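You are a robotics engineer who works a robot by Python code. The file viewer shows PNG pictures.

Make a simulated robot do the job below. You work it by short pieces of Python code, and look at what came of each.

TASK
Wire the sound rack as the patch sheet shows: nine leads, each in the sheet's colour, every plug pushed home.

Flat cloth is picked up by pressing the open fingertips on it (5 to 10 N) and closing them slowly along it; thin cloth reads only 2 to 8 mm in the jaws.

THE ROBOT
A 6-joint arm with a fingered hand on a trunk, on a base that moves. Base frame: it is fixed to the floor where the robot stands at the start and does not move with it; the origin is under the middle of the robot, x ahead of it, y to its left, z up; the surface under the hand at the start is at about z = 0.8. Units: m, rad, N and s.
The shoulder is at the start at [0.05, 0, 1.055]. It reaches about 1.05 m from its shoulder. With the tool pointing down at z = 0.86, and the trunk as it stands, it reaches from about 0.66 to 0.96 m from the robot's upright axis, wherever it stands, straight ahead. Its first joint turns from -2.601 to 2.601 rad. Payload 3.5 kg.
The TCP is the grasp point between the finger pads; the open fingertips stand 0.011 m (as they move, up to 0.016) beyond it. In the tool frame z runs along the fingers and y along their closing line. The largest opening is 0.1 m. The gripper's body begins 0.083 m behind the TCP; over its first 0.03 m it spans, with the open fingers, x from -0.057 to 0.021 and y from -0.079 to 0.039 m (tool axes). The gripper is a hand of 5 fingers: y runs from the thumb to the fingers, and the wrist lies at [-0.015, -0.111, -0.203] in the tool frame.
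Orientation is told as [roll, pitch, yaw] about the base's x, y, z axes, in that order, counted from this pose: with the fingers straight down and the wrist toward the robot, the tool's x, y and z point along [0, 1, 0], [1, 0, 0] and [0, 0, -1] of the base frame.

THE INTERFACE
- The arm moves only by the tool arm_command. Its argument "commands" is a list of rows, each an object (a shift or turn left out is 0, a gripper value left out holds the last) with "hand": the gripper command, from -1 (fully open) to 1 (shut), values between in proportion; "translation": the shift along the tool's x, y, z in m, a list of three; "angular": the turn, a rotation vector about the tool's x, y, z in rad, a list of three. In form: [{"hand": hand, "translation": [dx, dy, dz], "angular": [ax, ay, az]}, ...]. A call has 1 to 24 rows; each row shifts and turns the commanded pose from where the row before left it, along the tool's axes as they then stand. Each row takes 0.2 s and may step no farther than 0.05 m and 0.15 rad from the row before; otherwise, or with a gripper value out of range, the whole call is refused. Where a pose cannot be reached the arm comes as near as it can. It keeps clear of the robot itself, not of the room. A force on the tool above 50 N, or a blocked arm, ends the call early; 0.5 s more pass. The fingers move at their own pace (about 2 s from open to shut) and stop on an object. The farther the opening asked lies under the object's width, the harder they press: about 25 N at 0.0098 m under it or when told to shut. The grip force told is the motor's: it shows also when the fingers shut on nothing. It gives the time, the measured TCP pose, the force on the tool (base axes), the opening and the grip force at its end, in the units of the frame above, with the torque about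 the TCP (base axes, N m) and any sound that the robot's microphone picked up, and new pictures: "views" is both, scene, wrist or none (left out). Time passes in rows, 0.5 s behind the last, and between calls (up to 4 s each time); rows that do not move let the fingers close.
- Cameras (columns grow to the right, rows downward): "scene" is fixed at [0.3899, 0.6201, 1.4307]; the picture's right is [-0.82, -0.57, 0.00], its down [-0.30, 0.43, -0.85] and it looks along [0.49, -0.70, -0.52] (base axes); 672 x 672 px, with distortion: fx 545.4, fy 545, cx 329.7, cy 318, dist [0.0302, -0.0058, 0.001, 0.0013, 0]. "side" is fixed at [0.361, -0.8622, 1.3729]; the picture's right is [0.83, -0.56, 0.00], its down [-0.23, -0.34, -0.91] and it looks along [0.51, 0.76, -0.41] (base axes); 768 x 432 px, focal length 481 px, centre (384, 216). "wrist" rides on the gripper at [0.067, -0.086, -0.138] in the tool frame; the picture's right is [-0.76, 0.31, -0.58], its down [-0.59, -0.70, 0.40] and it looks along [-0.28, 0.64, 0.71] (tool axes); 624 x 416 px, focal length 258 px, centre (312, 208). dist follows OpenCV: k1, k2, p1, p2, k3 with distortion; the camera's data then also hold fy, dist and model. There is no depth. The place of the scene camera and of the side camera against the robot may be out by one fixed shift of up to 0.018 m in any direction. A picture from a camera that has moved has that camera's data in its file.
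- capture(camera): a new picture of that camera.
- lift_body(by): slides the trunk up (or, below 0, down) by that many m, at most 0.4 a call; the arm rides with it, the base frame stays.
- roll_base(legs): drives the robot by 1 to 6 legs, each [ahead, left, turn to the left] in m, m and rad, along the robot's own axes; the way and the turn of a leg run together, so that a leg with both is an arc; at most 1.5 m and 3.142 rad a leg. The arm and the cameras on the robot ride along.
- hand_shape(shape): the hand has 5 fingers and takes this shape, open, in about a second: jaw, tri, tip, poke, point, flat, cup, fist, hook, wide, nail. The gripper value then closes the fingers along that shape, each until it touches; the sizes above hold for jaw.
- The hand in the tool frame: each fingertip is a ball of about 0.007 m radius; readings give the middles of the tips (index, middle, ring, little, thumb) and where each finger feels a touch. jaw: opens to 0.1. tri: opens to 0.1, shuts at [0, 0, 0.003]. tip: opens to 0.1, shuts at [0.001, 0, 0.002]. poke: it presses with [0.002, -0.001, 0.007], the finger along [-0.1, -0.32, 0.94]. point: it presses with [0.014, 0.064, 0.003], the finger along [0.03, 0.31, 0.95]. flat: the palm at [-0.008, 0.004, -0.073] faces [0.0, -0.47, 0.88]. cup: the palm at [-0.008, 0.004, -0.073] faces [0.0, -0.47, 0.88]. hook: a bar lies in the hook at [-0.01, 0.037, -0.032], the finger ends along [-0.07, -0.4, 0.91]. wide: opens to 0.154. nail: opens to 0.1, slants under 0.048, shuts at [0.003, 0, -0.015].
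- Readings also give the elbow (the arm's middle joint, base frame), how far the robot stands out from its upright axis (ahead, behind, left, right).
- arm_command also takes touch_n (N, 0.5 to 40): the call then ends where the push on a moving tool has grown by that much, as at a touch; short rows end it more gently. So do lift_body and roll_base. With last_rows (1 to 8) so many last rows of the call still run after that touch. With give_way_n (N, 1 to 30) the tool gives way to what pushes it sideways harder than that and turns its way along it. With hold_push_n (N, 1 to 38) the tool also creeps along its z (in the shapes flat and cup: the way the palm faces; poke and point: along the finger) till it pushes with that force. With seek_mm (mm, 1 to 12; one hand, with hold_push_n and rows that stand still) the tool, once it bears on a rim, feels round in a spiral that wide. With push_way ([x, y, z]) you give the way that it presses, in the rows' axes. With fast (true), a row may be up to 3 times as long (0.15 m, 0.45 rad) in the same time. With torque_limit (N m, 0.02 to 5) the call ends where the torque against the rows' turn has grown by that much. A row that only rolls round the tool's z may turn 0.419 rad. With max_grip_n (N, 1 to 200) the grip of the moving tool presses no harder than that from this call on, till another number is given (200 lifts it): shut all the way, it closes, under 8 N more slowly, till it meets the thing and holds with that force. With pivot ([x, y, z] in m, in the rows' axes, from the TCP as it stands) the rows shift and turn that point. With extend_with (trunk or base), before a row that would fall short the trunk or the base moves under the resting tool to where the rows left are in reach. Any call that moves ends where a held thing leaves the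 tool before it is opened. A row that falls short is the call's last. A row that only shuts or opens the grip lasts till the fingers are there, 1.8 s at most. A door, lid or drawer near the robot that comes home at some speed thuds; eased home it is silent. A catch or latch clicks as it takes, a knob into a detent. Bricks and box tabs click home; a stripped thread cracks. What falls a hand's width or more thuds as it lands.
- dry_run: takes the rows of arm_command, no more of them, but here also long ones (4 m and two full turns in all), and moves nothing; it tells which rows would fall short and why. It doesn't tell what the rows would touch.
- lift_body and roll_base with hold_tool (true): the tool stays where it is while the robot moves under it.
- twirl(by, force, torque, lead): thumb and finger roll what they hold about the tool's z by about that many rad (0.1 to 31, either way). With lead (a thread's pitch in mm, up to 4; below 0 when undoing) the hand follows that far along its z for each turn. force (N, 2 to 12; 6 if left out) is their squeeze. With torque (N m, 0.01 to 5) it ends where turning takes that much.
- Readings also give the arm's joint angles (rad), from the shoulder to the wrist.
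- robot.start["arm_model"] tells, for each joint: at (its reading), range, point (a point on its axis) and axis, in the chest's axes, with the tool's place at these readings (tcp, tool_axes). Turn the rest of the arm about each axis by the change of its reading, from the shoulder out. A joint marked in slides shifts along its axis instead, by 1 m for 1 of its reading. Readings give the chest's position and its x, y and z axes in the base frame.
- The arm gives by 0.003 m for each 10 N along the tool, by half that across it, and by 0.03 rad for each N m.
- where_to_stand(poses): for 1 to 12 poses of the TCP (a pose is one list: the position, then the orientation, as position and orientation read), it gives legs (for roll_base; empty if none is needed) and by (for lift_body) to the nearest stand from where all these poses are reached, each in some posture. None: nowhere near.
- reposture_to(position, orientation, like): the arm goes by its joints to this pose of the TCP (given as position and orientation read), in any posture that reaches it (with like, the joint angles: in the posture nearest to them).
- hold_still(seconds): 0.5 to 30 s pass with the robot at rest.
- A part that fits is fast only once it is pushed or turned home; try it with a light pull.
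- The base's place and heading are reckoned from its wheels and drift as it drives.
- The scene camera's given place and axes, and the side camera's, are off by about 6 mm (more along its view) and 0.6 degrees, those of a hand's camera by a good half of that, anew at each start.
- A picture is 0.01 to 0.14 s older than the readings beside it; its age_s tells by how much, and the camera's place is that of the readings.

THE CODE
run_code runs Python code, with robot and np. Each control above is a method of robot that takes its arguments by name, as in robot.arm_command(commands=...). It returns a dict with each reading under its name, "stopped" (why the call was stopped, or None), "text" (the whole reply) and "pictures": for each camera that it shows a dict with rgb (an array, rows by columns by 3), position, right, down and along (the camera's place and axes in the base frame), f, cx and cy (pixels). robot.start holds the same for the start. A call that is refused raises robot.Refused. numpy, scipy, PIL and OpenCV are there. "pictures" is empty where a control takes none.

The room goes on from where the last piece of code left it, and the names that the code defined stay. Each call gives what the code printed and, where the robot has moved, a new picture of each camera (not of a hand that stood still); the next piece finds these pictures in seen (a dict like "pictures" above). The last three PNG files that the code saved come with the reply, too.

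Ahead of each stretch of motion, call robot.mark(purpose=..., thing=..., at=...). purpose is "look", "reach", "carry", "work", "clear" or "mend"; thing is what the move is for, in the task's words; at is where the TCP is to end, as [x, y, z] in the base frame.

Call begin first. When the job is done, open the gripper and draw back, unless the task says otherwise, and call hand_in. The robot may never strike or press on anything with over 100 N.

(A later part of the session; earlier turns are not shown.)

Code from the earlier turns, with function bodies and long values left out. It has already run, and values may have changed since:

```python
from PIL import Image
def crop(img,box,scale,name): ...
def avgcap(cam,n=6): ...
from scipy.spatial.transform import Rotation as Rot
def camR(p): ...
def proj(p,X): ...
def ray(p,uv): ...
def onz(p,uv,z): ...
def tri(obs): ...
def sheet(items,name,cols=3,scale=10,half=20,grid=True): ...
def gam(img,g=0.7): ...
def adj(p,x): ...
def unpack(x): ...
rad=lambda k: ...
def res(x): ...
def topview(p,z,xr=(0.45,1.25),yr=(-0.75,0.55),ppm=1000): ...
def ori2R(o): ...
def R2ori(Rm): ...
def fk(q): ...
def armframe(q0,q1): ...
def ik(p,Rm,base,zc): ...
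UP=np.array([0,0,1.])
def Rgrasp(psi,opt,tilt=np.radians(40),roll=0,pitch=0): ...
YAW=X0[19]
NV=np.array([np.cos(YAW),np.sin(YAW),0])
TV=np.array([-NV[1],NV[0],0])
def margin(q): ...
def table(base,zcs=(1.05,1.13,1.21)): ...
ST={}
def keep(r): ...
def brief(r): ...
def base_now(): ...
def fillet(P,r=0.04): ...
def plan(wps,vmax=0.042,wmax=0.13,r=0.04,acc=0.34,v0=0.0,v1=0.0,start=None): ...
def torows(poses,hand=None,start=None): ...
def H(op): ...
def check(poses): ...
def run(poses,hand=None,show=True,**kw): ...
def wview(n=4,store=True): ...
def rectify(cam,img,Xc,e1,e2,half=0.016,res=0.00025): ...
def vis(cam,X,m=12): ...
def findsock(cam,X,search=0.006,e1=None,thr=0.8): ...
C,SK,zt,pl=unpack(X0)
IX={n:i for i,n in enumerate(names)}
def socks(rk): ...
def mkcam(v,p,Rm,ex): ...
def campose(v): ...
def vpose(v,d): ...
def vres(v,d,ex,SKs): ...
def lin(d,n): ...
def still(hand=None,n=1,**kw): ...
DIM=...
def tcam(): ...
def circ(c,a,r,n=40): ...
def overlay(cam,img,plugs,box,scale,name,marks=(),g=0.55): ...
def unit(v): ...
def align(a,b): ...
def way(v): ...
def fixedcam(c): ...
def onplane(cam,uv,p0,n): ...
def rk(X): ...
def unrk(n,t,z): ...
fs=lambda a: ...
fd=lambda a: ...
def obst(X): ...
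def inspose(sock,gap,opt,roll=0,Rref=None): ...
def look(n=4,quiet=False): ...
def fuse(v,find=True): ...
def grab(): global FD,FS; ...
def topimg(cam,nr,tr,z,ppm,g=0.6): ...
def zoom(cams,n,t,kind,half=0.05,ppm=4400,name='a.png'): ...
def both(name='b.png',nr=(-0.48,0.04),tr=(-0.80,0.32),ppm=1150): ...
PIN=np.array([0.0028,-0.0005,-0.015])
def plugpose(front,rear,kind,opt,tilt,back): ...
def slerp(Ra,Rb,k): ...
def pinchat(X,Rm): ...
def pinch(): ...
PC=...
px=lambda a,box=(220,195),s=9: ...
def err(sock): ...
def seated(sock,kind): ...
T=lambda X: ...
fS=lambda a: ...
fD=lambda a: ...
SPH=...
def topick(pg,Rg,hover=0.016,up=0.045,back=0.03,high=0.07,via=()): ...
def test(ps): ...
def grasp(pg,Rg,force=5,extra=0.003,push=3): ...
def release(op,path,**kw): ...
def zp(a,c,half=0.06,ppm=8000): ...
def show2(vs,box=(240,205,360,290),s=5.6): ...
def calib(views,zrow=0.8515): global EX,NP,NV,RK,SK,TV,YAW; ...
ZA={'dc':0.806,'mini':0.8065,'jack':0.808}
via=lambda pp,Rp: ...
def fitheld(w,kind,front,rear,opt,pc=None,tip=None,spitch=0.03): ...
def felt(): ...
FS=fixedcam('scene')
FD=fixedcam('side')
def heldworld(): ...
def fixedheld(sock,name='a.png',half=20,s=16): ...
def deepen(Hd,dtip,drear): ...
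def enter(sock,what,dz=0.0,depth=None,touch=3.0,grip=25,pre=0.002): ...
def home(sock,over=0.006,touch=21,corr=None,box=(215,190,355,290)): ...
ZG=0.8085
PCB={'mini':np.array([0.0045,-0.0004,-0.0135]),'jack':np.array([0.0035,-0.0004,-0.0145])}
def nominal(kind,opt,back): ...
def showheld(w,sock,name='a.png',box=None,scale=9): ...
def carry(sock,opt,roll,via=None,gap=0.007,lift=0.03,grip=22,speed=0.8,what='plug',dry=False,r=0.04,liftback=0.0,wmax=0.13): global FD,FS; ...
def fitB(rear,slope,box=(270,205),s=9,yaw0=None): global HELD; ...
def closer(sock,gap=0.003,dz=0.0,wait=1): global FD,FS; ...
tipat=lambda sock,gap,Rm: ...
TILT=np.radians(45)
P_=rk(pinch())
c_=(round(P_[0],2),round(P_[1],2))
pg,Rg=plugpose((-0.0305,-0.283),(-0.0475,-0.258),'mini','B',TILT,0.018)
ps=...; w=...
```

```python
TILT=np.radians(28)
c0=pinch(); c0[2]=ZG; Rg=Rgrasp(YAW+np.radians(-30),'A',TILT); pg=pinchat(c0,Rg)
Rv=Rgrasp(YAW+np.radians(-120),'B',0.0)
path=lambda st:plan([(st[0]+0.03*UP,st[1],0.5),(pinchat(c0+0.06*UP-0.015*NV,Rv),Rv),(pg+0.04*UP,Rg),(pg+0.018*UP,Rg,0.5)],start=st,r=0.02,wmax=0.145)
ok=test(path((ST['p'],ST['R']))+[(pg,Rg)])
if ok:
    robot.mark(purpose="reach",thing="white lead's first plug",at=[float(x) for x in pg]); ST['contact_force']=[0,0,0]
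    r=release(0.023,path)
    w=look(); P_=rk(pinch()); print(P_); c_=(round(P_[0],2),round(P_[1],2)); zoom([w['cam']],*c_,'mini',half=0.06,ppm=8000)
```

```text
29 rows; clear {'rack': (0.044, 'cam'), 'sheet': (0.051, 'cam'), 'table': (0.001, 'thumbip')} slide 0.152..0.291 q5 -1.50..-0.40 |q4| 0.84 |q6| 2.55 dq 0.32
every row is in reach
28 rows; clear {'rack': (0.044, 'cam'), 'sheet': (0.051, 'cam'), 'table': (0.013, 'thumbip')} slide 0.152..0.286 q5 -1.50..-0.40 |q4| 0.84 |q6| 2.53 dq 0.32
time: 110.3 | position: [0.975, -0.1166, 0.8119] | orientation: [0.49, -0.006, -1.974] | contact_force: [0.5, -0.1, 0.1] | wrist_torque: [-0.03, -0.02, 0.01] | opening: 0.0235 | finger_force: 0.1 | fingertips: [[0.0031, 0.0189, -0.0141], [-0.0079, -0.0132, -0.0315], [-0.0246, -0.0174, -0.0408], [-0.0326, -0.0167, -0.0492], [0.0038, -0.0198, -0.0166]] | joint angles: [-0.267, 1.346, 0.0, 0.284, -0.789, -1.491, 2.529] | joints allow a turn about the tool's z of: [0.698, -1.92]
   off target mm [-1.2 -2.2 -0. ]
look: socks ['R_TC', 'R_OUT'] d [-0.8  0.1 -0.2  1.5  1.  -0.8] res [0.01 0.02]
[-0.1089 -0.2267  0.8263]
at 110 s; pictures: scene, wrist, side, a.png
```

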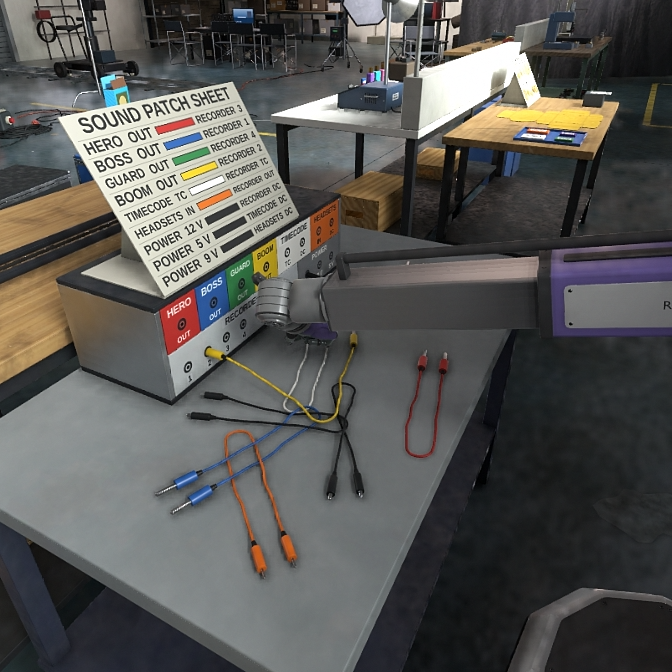

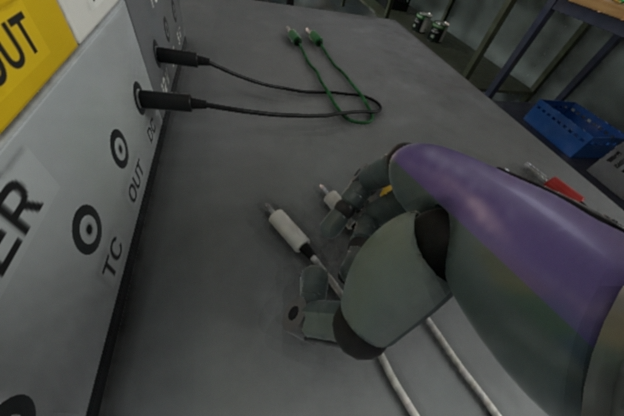

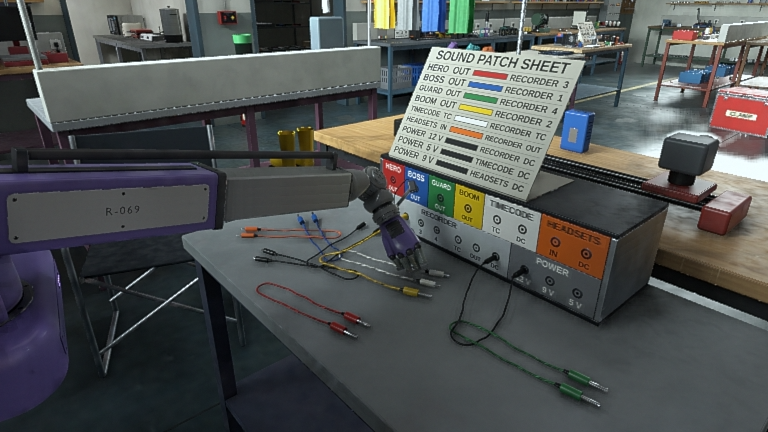

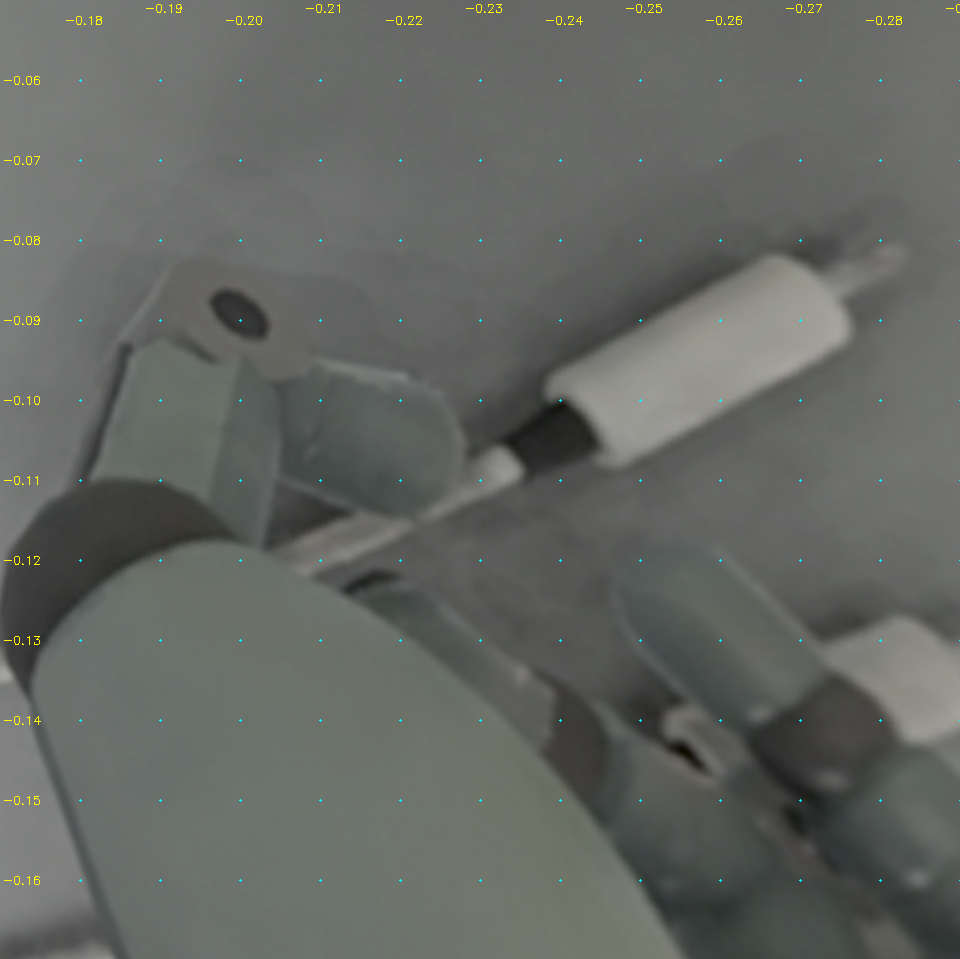

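```python
DIM['mini'].update(body=0.031,rb=0.006)
TILT=np.radians(30)
pg,Rg=plugpose(zp((812,290),c_),zp((585,420),c_),'mini','A',TILT,0.019)
c0=pg+Rg@PIN; Rg=Rot.from_euler('z',np.radians(9)).as_matrix()@Rg; pg=pinchat(c0,Rg)
ps=plan([(pg+0.014*UP,Rg,0.5)]); check(ps+[(pg,Rg)])
r=run(ps); w=look(2); P_=rk(pinch()); print(P_,rk(c0))
w0,w=grasp(pg,Rg)
HELD=nominal('mini','A',0.019); show2((w0,w),box=(255,205,360,290),s=6.4)
```

```text
8 rows; clear {'rack': (0.011, 'cam'), 'sheet': (0.027, 'wrist'), 'table': (0.001, 'thumbip')} slide 0.289..0.349 q5 -1.70..-1.51 |q4| 0.79 |q6| 2.79 dq 0.04
time: 112.0 | position: [0.9853, -0.1411, 0.8077] | orientation: [0.521, 0.006, -2.311] | contact_force: [1.1, 0.6, -0.7] | wrist_torque: [-0.03, 0.02, 0.03] | opening: 0.0235 | finger_force: 0.0 | fingertips: [[0.0031, 0.0189, -0.0141], [-0.0079, -0.0132, -0.0315], [-0.0246, -0.0174, -0.0408], [-0.0326, -0.0167, -0.0492], [0.0038, -0.0198, -0.0166]] | joint angles: [-0.234, 1.353, 0.0, 0.337, -0.735, -1.681, 2.759] | joints allow a turn about the tool's z of: [0.0, -2.269]
   off target mm [-4.2  2.8 -0.4] rad [ 0.006 -0.002  0.033]
look: socks ['R_TC', 'R_OUT'] d [-0.  -0.6 -0.  -0.4  1.9  1.7] res [0.07 0.1 ]
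[-0.1003 -0.2518  0.8221] [-0.0961 -0.2543  0.8085]
down: [0.9853, -0.1412, 0.8077] [0.0, 0.0, -0.8] None None
pinch [-0.1005 -0.2521  0.8222]
HIGH - not closed
at 112 s; pictures: scene, wrist, side, a.png
```

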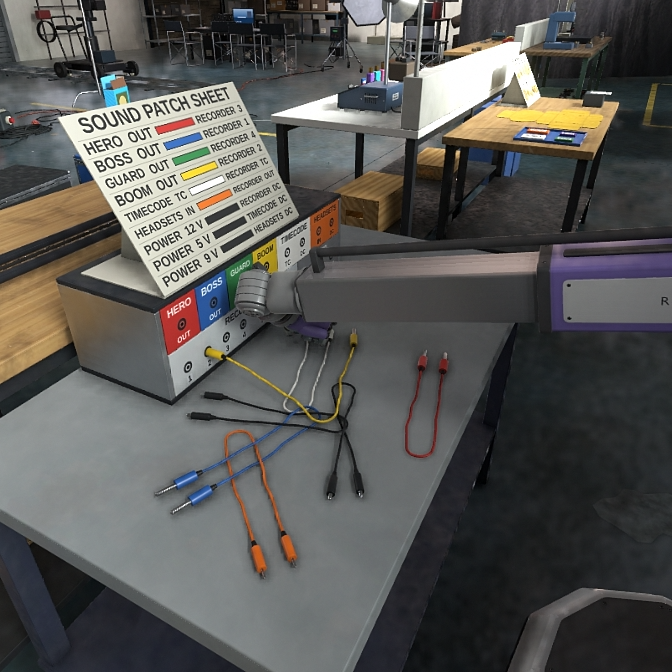

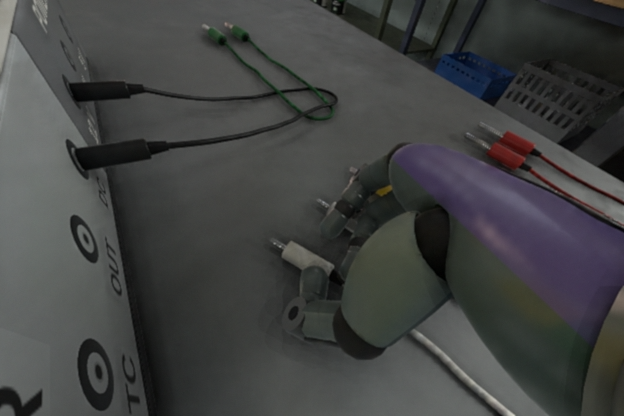

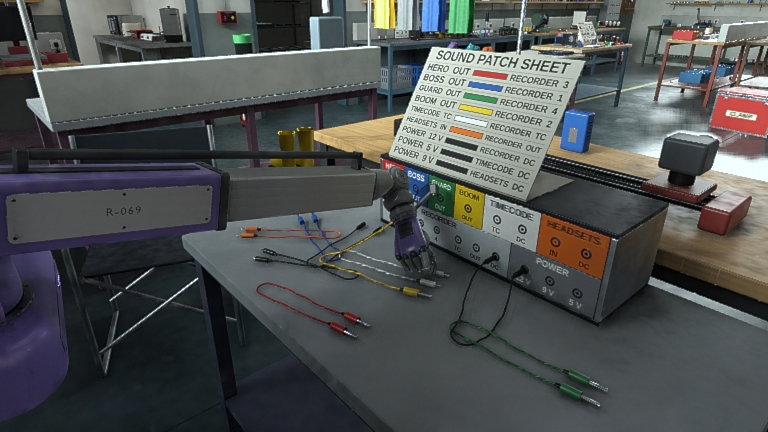

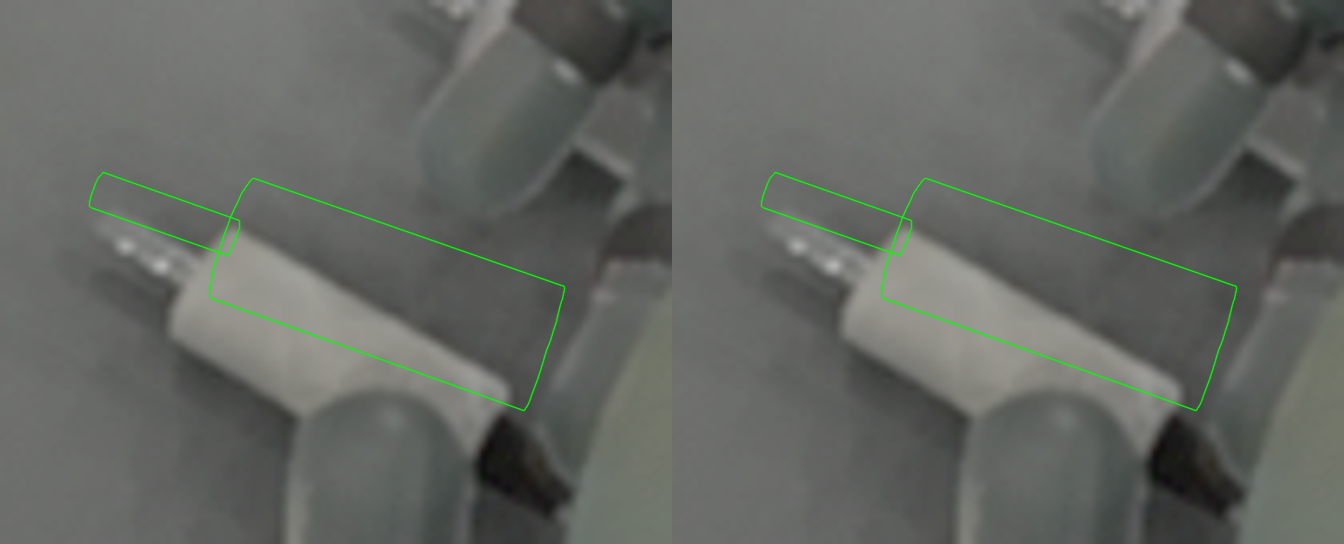

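```python
import inspect
print({k:v for k,v in ST.items() if k not in ('pictures','text')})
print(PC,PCB,PIN,DIM,ZA,ZG)
grab(); both()
c=robot.capture(camera='scene'); print(c.keys() if isinstance(c,dict) else type(c))
Image.fromarray(np.uint8(FS['rgb'])).resize((1344,1344),Image.BICUBIC).save('a.png')
Image.fromarray(np.uint8(FD['rgb'])).resize((1536,864),Image.BICUBIC).save('c.png')
```

```text
{'stopped': None, 'time': 112.4, 'position': [0.9853, -0.1412, 0.8077], 'orientation': [0.52, 0.006, -2.311], 'contact_force': [0.0, 0.0, -0.8], 'wrist_torque': [0.03, -0.01, -0.02], 'opening': 0.0235, 'finger_force': 0.1, 'shape': 'nail', 'fingertips': [[0.0031, 0.0189, -0.0141], [-0.0079, -0.0132, -0.0315], [-0.0246, -0.0174, -0.0408], [-0.0326, -0.0167, -0.0492], [0.0038, -0.0198, -0.0166]], 'joint angles': [-0.234, 1.353, 0.0, 0.337, -0.735, -1.681, 2.759], 'elbow': [0.8793, -0.0064, 1.0004], 'trunk travel left (down, up)': [-0.65, 0.06], 'robot x, y, heading': [0.1482, -0.1643, -0.001], 'stands out': [0.91, 0.324, 0.31, 0.31], 'chest position': [0.1497, -0.1642, 1.1541], 'chest axes': [[1.0, -0.0051, -0.0012], [0.0051, 1.0, -0.001], [0.0012, 0.001, 1.0]], 'p': array([ 0.9851, -0.1421,  0.8077]), 'R': array([[ 0.6401, -0.6738,  0.3692],
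       [-0.5867, -0.7389, -0.3314],
       [ 0.4961, -0.0045, -0.8683]]), "joints allow a turn about the tool's z of": [0.0, -2.269], 'touch': [[0.0053, 0.0046, -0.0135], None, None, None, [0.0033, -0.0067, -0.0131]], 'stopped in row 6': "the force on the tool changed by as much as was asked; the commanded pose now lies on the row's line, as far along as the tool got", 'mean force': [-0.35, -0.85, 3.15], 'stopped in row 4': "the force on the tool changed by as much as was asked; the commanded pose now lies on the row's line, as far along as the tool got", 'heard': 'snap', 'stopped in row 8': "the force on the tool changed by as much as was asked; the commanded pose now lies on the row's line, as far along as the tool got", 'out of reach, approached as far as the arm can': 'row 1 (row 1: joint 3 at its end (1 is at the shoulder); short by 0.003 m and 0.017 rad)'}
{'dc': array([ 0.002 , -0.0004, -0.0122]), 'mini': array([ 0.0022, -0.0004, -0.0128]), 'jack': array([ 0.0033, -0.0004, -0.0148])} {'mini': array([ 0.0045, -0.0004, -0.0135]), 'jack': array([ 0.0035, -0.0004, -0.0145])} [ 0.0028 -0.0005 -0.015 ] {'dc': {'pin': 0.01, 'rp': 0.00275, 'body': 0.0305, 'rb': 0.0055}, 'mini': {'pin': 0.014, 'rp': 0.00175, 'body': 0.031, 'rb': 0.006}, 'jack': {'pin': 0.0295, 'rp': 0.003175, 'body': 0.032, 'rb': 0.0074}} {'dc': 0.806, 'mini': 0.8065, 'jack': 0.808} 0.8085
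dict_keys(['stopped', 'text', 'taken', 'pictures'])
at 112 s; pictures: b.png, a.png, c.png
```

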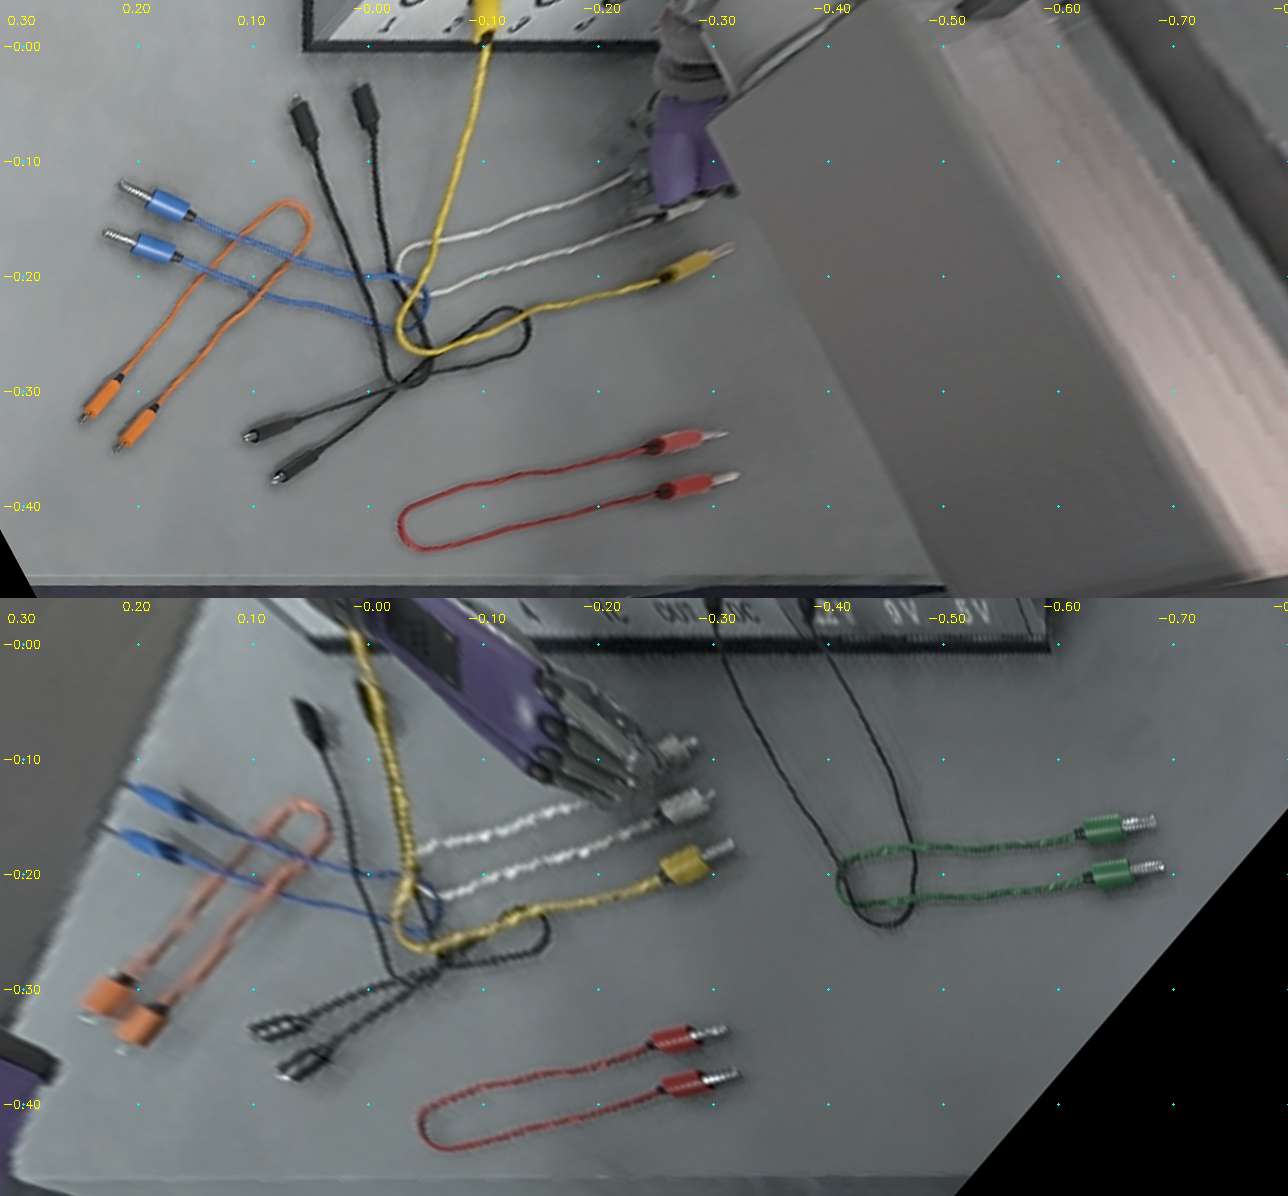

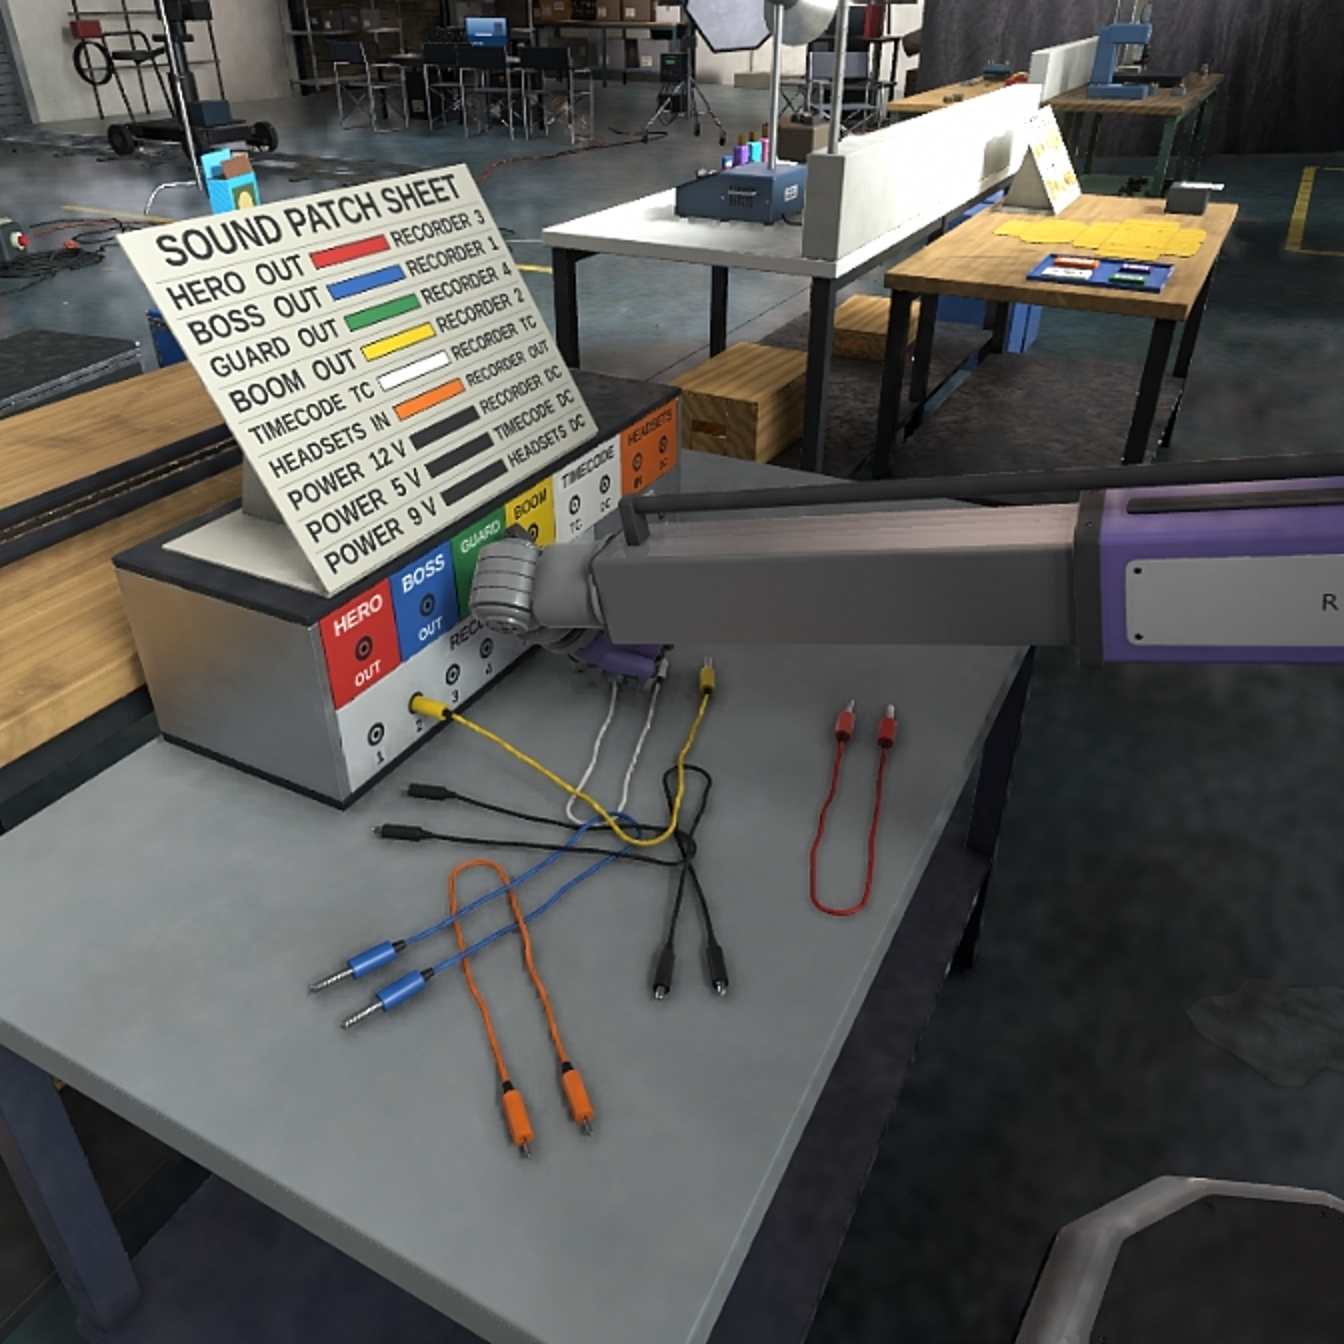

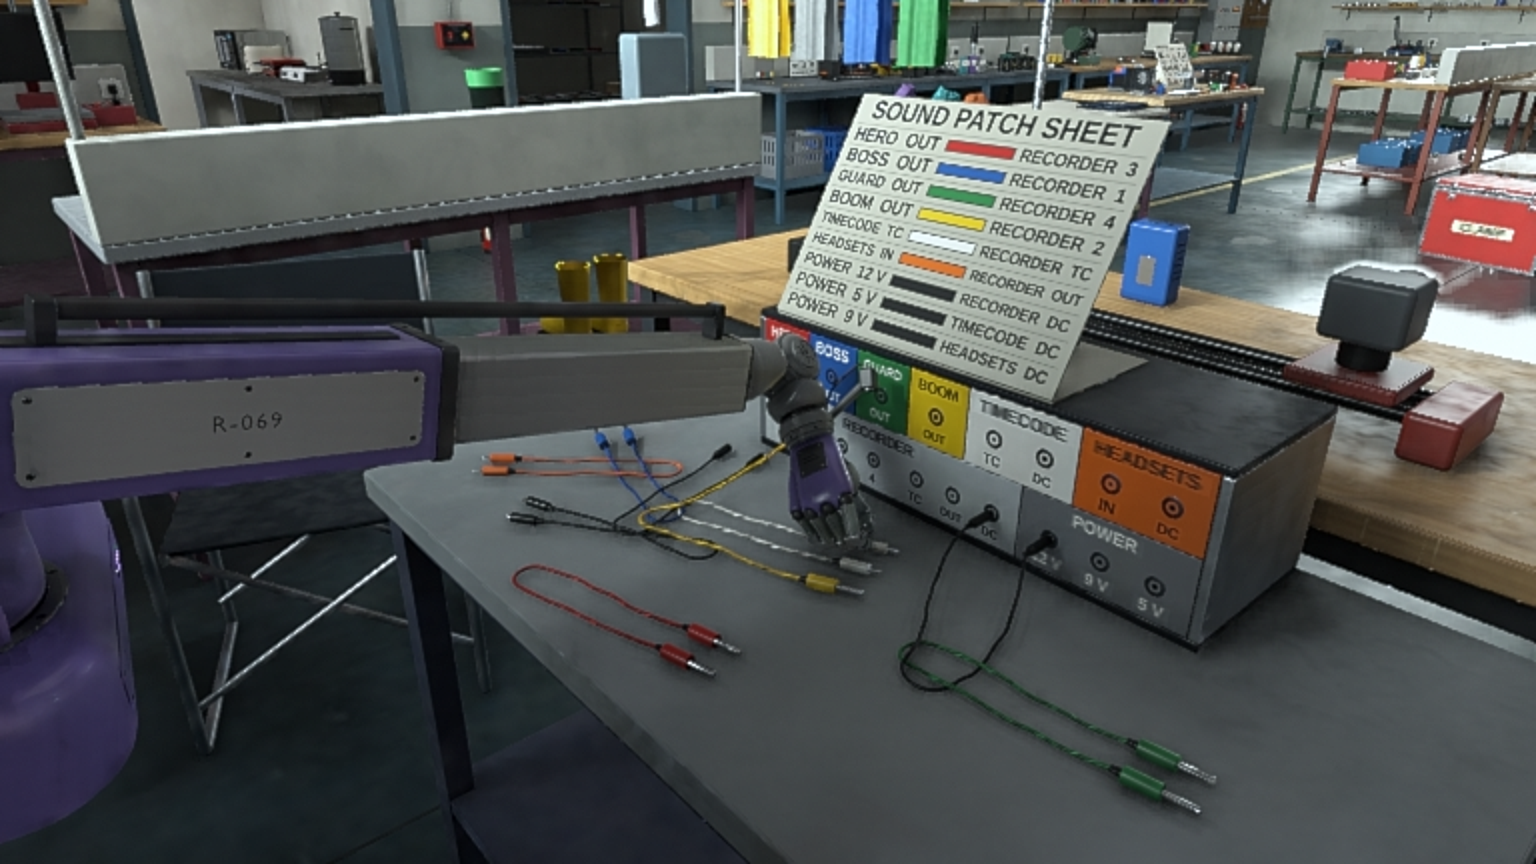

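```python
print(SPH)
base,zc=base_now(); print(base,zc)
def pk(n,t,hd,kind='jack',opt='A',tilt=np.radians(30)):
    Rg_=Rgrasp(YAW+np.radians(hd),opt,tilt); return unrk(n,t,ZG)-Rg_@PIN,Rg_
def ins(s,roll=0.22,L=0.02,tilt=np.radians(30)):
    Rg_=Rgrasp(YAW,'A',tilt,roll=roll); return SK[IX[s]]-L*NV-Rg_@PIN,Rg_
T={'w1':pk(-.096,-.2543,-60),'w2':pk(-.14,-.272,-68),'y2':pk(-.192,-.278,-62),'g1':pk(-.16,-.635,-80),'g2':pk(-.2,-.64,-80),'r1':pk(-.345,-.265,-77),'r2':pk(-.383,-.27,-77),
   'b1':pk(-.14,.17,65),'b2':pk(-.177,.183,69),'kA':pk(-.052,.003,15),'kB':pk(-.33,.078,109),'o1':pk(-.305,.23,139)}
for s in ['R_TC','TC_TC','BOOM','R4','GUARD','R3','R1','HERO','P5','HS_DC']: T[s]=ins(s)
for db in [(0,0,0),(0.06,0,0),(0.08,-0.03,0),(0.1,0,0),(0.03,0.2,0)]:
    b=np.array(base)+[db[0],db[1],0]
    print(db,' '.join('%s %.2f/%.1f/%.1f'%(k,*ik(*v,b,zc+db[2])[[3,5,6]]) for k,v in T.items()))
```

```text
[((0.07, -0.093, -0.146), 0.018, 'cam'), (array([-0.015, -0.111, -0.203]), 0.06, 'wrist'), ((-0.015, -0.066, -0.143), 0.042, 'flange'), ((0.005, -0.04, -0.09), 0.02, 'thumbbase'), ((-0.04, -0.03, -0.105), 0.02, 'palm'), ((-0.025, -0.017, -0.042), 0.007, 'ringt'), ((-0.0335, -0.016, -0.048), 0.007, 'litt'), ((0.001, -0.043, -0.022), 0.01, 'thumbip'), ((0.003, 0.031, -0.024), 0.007, 'idxdip'), ((0.005, 0.045, -0.042), 0.009, 'idxpip'), ((-0.045, 0.017, -0.049), 0.009, 'litp'), ((-0.028, 0.025, -0.039), 0.009, 'ringp'), ((-0.011, 0.032, -0.035), 0.009, 'midp'), ((-0.003, -0.05, -0.055), 0.013, 'thumbk'), ((0.013, 0.029, -0.078), 0.011, 'idxk'), ((-0.048, 0.02, -0.082), 0.01, 'litk')]
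[0.1497, -0.1642, np.float64(-0.005099955783690038)] 1.1541
(0, 0, 0) w1 0.37/-1.8/2.9 w2 0.35/-1.8/3.0 y2 0.28/-1.8/2.9 g1 0.41/-1.7/2.8 g2 0.38/-1.7/2.8 r1 0.17/-1.9/-3.1 r2 0.13/-1.9/-3.1 b1 0.21/-0.6/1.4 b2 0.19/-0.5/1.3 kA 0.29/-1.1/2.2 kB 0.05/-0.7/-0.4 o1 0.19/-1.0/-0.6 R_TC 0.28/-1.0/2.0 TC_TC 0.28/-1.1/1.8 BOOM 0.27/-1.1/1.9 R4 0.29/-1.1/2.1 GUARD 0.28/-1.2/2.0 R3 0.30/-1.1/2.2 R1 0.32/-1.2/2.3 HERO 0.31/-1.3/2.2 P5 0.33/-0.9/1.6 HS_DC 0.32/-1.0/1.5
(0.06, 0, 0) w1 0.31/-1.8/2.9 w2 0.29/-1.8/3.0 y2 0.22/-1.8/2.9 g1 0.36/-1.7/2.8 g2 0.32/-1.7/2.8 r1 0.11/-1.9/-3.1 r2 0.08/-1.8/-3.1 b1 0.17/-0.6/1.5 b2 0.14/-0.5/1.4 kA 0.24/-1.1/2.2 kB 0.00/-0.6/-0.4 o1 0.14/-0.9/-0.6 R_TC 0.22/-1.0/2.1 TC_TC 0.22/-1.1/1.8 BOOM 0.21/-1.1/1.9 R4 0.23/-1.1/2.1 GUARD 0.22/-1.2/2.1 R3 0.24/-1.1/2.2 R1 0.27/-1.2/2.3 HERO 0.26/-1.3/2.3 P5 0.28/-0.8/1.6 HS_DC 0.27/-1.0/1.5
(0.08, -0.03, 0) w1 0.30/-1.8/3.0 w2 0.28/-1.9/3.1 y2 0.21/-1.8/3.0 g1 0.33/-1.7/2.8 g2 0.30/-1.7/2.8 r1 0.10/-1.9/-3.0 r2 0.07/-1.9/-3.0 b1 0.17/-0.6/1.6 b2 0.15/-0.6/1.5 kA 0.24/-1.1/2.3 kB -0.00/-0.6/-0.3 o1 0.14/-0.9/-0.6 R_TC 0.21/-1.0/2.1 TC_TC 0.20/-1.1/1.9 BOOM 0.20/-1.1/2.0 R4 0.22/-1.1/2.2 GUARD 0.21/-1.2/2.1 R3 0.23/-1.1/2.3 R1 0.27/-1.2/2.4 HERO 0.26/-1.3/2.3 P5 0.25/-0.9/1.6 HS_DC 0.24/-1.0/1.6
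(0.1, 0, 0) w1 0.28/-1.8/2.9 w2 0.25/-1.8/3.0 y2 0.19/-1.8/3.0 g1 0.32/-1.7/2.8 g2 0.29/-1.6/2.8 r1 0.08/-1.9/-3.1 r2 0.04/-1.8/-3.0 b1 0.14/-0.6/1.6 b2 0.11/-0.5/1.5 kA 0.20/-1.1/2.3 kB -0.03/-0.6/-0.4 o1 0.11/-0.9/-0.6 R_TC 0.19/-1.0/2.1 TC_TC 0.18/-1.1/1.8 BOOM 0.17/-1.1/2.0 R4 0.19/-1.1/2.2 GUARD 0.18/-1.2/2.1 R3 0.20/-1.1/2.2 R1 0.24/-1.2/2.4 HERO 0.23/-1.3/2.3 P5 0.24/-0.8/1.6 HS_DC 0.23/-1.0/1.5
(0.03, 0.2, 0) w1 0.32/-1.6/2.7 w2 0.31/-1.7/2.8 y2 0.24/-1.6/2.7 g1 0.46/-1.6/2.6 g2 0.43/-1.6/2.6 r1 0.13/-1.7/2.9 r2 0.10/-1.7/2.9 b1 0.10/-0.4/0.9 b2 0.07/-0.4/0.7 kA 0.19/-0.8/2.0 kB -0.01/-0.9/-0.8 o1 0.09/-1.2/-0.9 R_TC 0.25/-0.9/1.7 TC_TC 0.27/-1.0/1.5 BOOM 0.25/-1.0/1.7 R4 0.24/-0.9/1.9 GUARD 0.23/-1.0/1.8 R3 0.23/-1.0/1.9 R1 0.23/-1.0/2.1 HERO 0.22/-1.2/2.0 P5 0.37/-0.8/1.3 HS_DC 0.37/-0.9/1.3
at 112 s; pictures: none, as the robot has not moved
```

```python
robot.mark(purpose="reach",thing="white lead's first plug",at=[float(x) for x in ST['p']])
r=keep(robot.roll_base(legs=[[0.10,0.01,0]],hold_tool=True)); brief(r)
w=look(); print(rk(pinch()), base_now())
c_=(-0.10,-0.26); zoom([w['cam']|{'rgb':w['rgb']}],*c_,'mini',0.06,8000)
Image.fromarray(np.uint8(w['rgb'])).resize((1248,832),Image.BICUBIC).save('b.png')
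```

```text
time: 115.1 | position: [0.9827, -0.1416, 0.8062] | orientation: [0.521, 0.006, -2.311] | contact_force: [0.3, 0.8, 0.0] | wrist_torque: [-0.02, 0.0, -0.01] | opening: 0.0235 | finger_force: 0.0 | fingertips: [[0.0031, 0.0189, -0.0141], [-0.0079, -0.0132, -0.0315], [-0.0246, -0.0174, -0.0408], [-0.0326, -0.0167, -0.0492], [0.0038, -0.0198, -0.0166]] | joint angles: [-0.253, 1.323, 0.0, 0.239, -0.728, -1.67, 2.794]
look: socks ['R_TC', 'R_OUT'] d [ 1.1 -0.4  1.5  0.1  0.7  0.8] res [0.03 0.06]
[-0.1018 -0.2519  0.8221] ([0.2456, -0.1533, np.float64(-0.004899960784231608)], 1.1542)
at 115 s; pictures: scene, wrist, side, a.png, b.png
```

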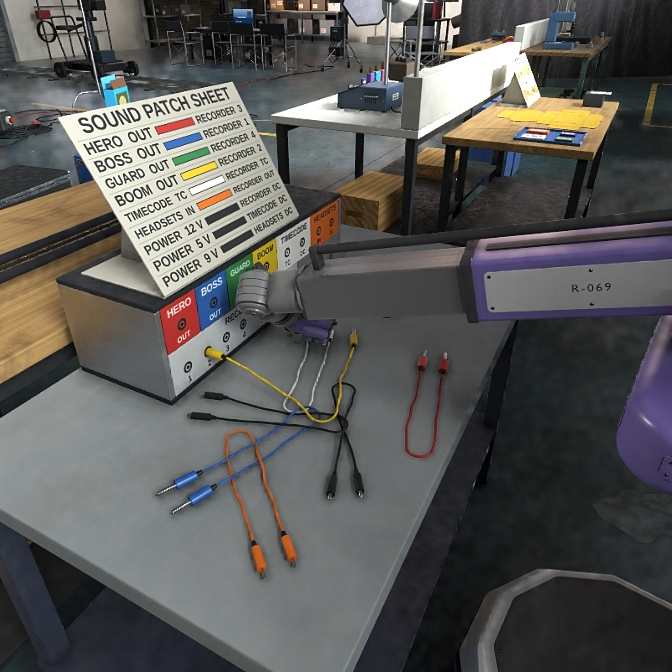

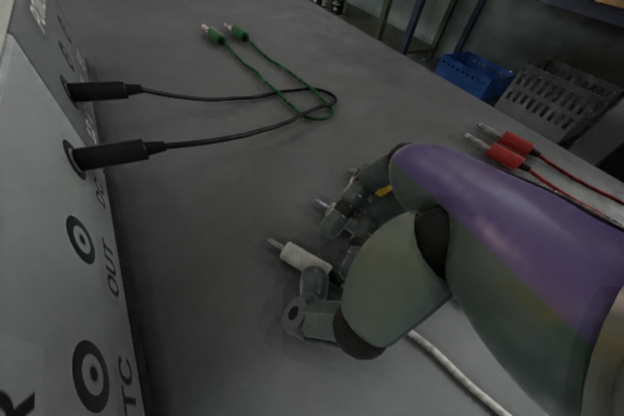

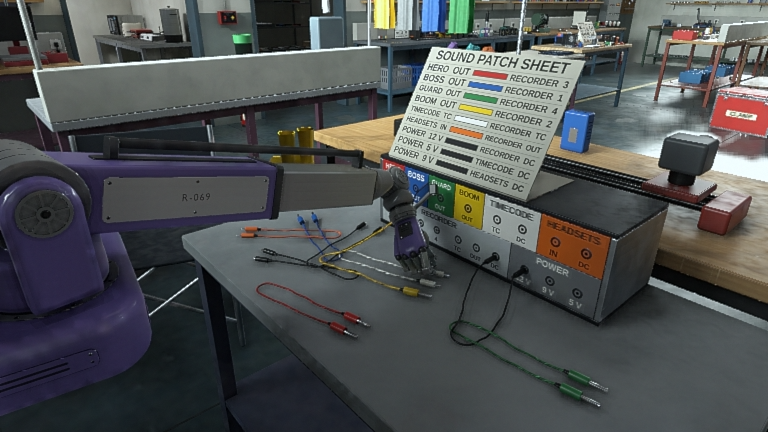

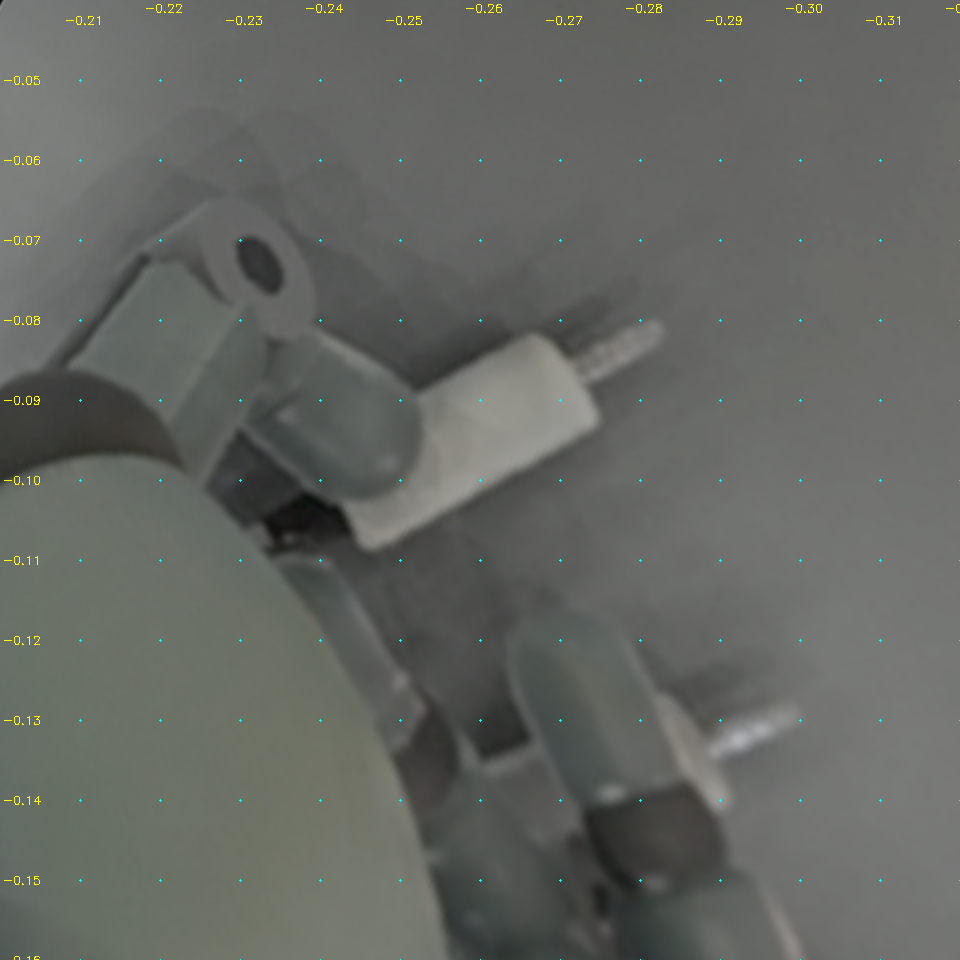

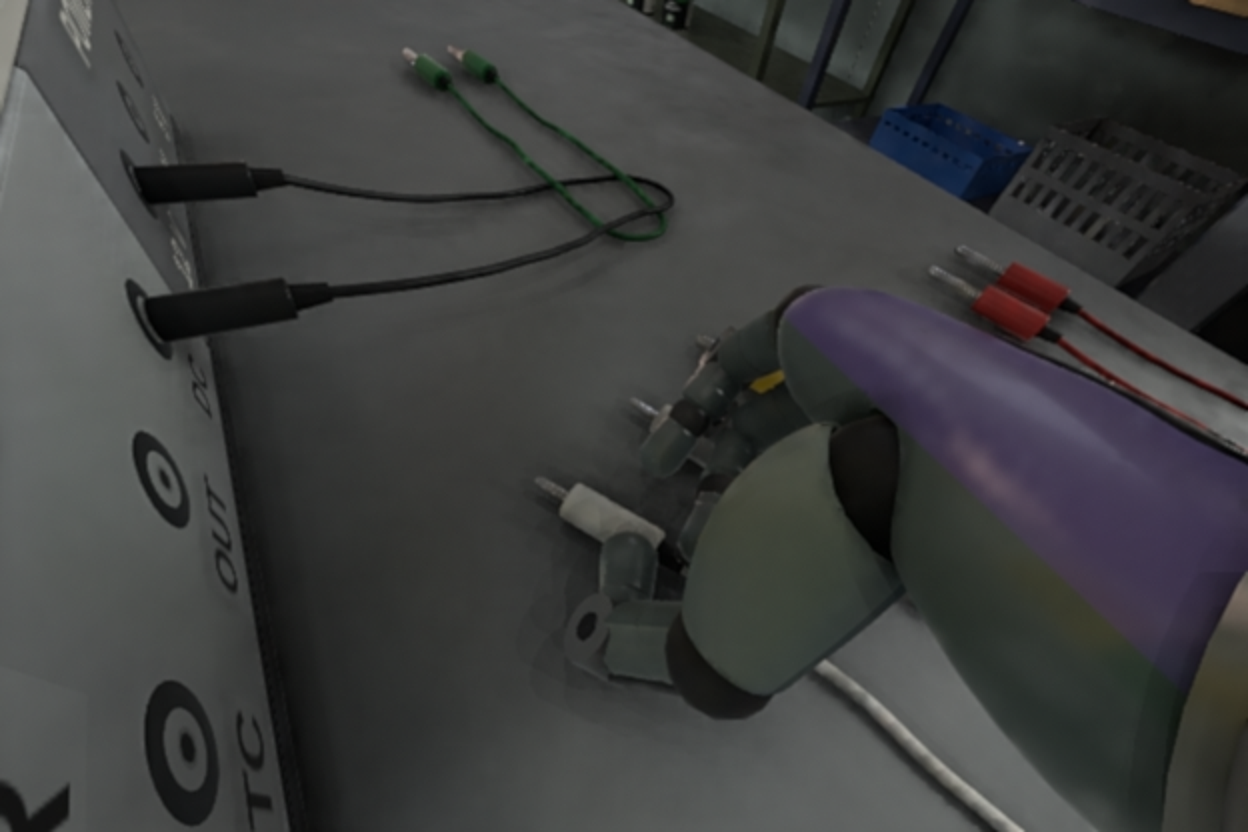

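```python
print(rk(pg+Rg@PIN), np.degrees(np.arctan2(*(Rg[:,0]@np.c_[TV,NV]))))
check([(pg,Rg)])
pg2,Rg2=plugpose((-0.086,-0.2715),(-0.1031,-0.2431),'mini','A',TILT,0.019)
check([(pg2,Rg2)]); print(rk(pg2+Rg2@PIN))
for off in (0.05,0.1):
    Rq=Rot.from_rotvec(UP*off).as_matrix()@Rg2; check([(pg2+Rg2@PIN-Rq@PIN,Rq)])
```

```text
[-0.0961 -0.2543  0.8085] -51.20078417262839
1 rows; clear {'rack': (0.011, 'cam'), 'sheet': (0.032, 'wrist'), 'table': (0.001, 'thumbip')} slide 0.256..0.256 q5 -1.68..-1.68 |q4| 0.72 |q6| 2.82 dq 0.00
1 rows; clear {'rack': (-0.002, 'wrist'), 'sheet': (0.015, 'wrist'), 'table': (0.001, 'thumbip')} slide 0.275..0.275 q5 -1.76..-1.76 |q4| 0.68 |q6| 2.91 dq 0.00
[-0.0964 -0.2543  0.8085]
1 rows; clear {'rack': (0.006, 'wrist'), 'sheet': (0.021, 'wrist'), 'table': (0.001, 'thumbip')} slide 0.268..0.268 q5 -1.73..-1.73 |q4| 0.69 |q6| 2.88 dq 0.00
1 rows; clear {'rack': (0.009, 'cam'), 'sheet': (0.028, 'wrist'), 'table': (0.001, 'thumbip')} slide 0.261..0.261 q5 -1.70..-1.70 |q4| 0.71 |q6| 2.85 dq 0.00
at 115 s; pictures: none, as the robot has not moved
```

```python
robot.mark(purpose="reach",thing="white lead's first plug",at=[float(x) for x in pg])
w0,w1=grasp(pg,Rg)
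HELD=nominal('mini','A',0.019); show2((w0,w1)); print(ST['touch'],ST['opening'])
```

```text
down: [0.9879, -0.1447, 0.7945] [0.6, -1.4, 3.1] [[-0.0022, 0.0171, -0.0069], None, None, None, None] stopped in row 5: the force on
pinch [-0.0969 -0.2552  0.8099]
time: 119.0 | position: [0.9893, -0.1442, 0.7937] | orientation: [0.52, 0.001, -2.344] | contact_force: [0.5, -0.5, 3.0] | mean force: [0.0, 0.31, 2.48] | wrist_torque: [-0.01, 0.01, 0.03] | opening: 0.0059 | finger_force: 4.9 | fingertips: [[0.0039, 0.0095, -0.0143], [-0.0081, -0.0151, -0.0432], [-0.0233, -0.0189, -0.051], [-0.0319, -0.017, -0.0589], [0.0035, -0.0117, -0.0161]] | touch: [[0.0041, 0.0047, -0.0141], -, -, -, [0.002, -0.0074, -0.015]] | joint angles: [-0.246, 1.307, 0.0, 0.253, -0.719, -1.679, 2.822] | joints allow a turn about the tool's z of: [0.175, -2.443]
pinch [-0.0968 -0.255   0.8088]
[[0.0041, 0.0047, -0.0141], None, None, None, [0.002, -0.0074, -0.015]] 0.0059
at 119 s; pictures: scene, wrist, side, a.png
```

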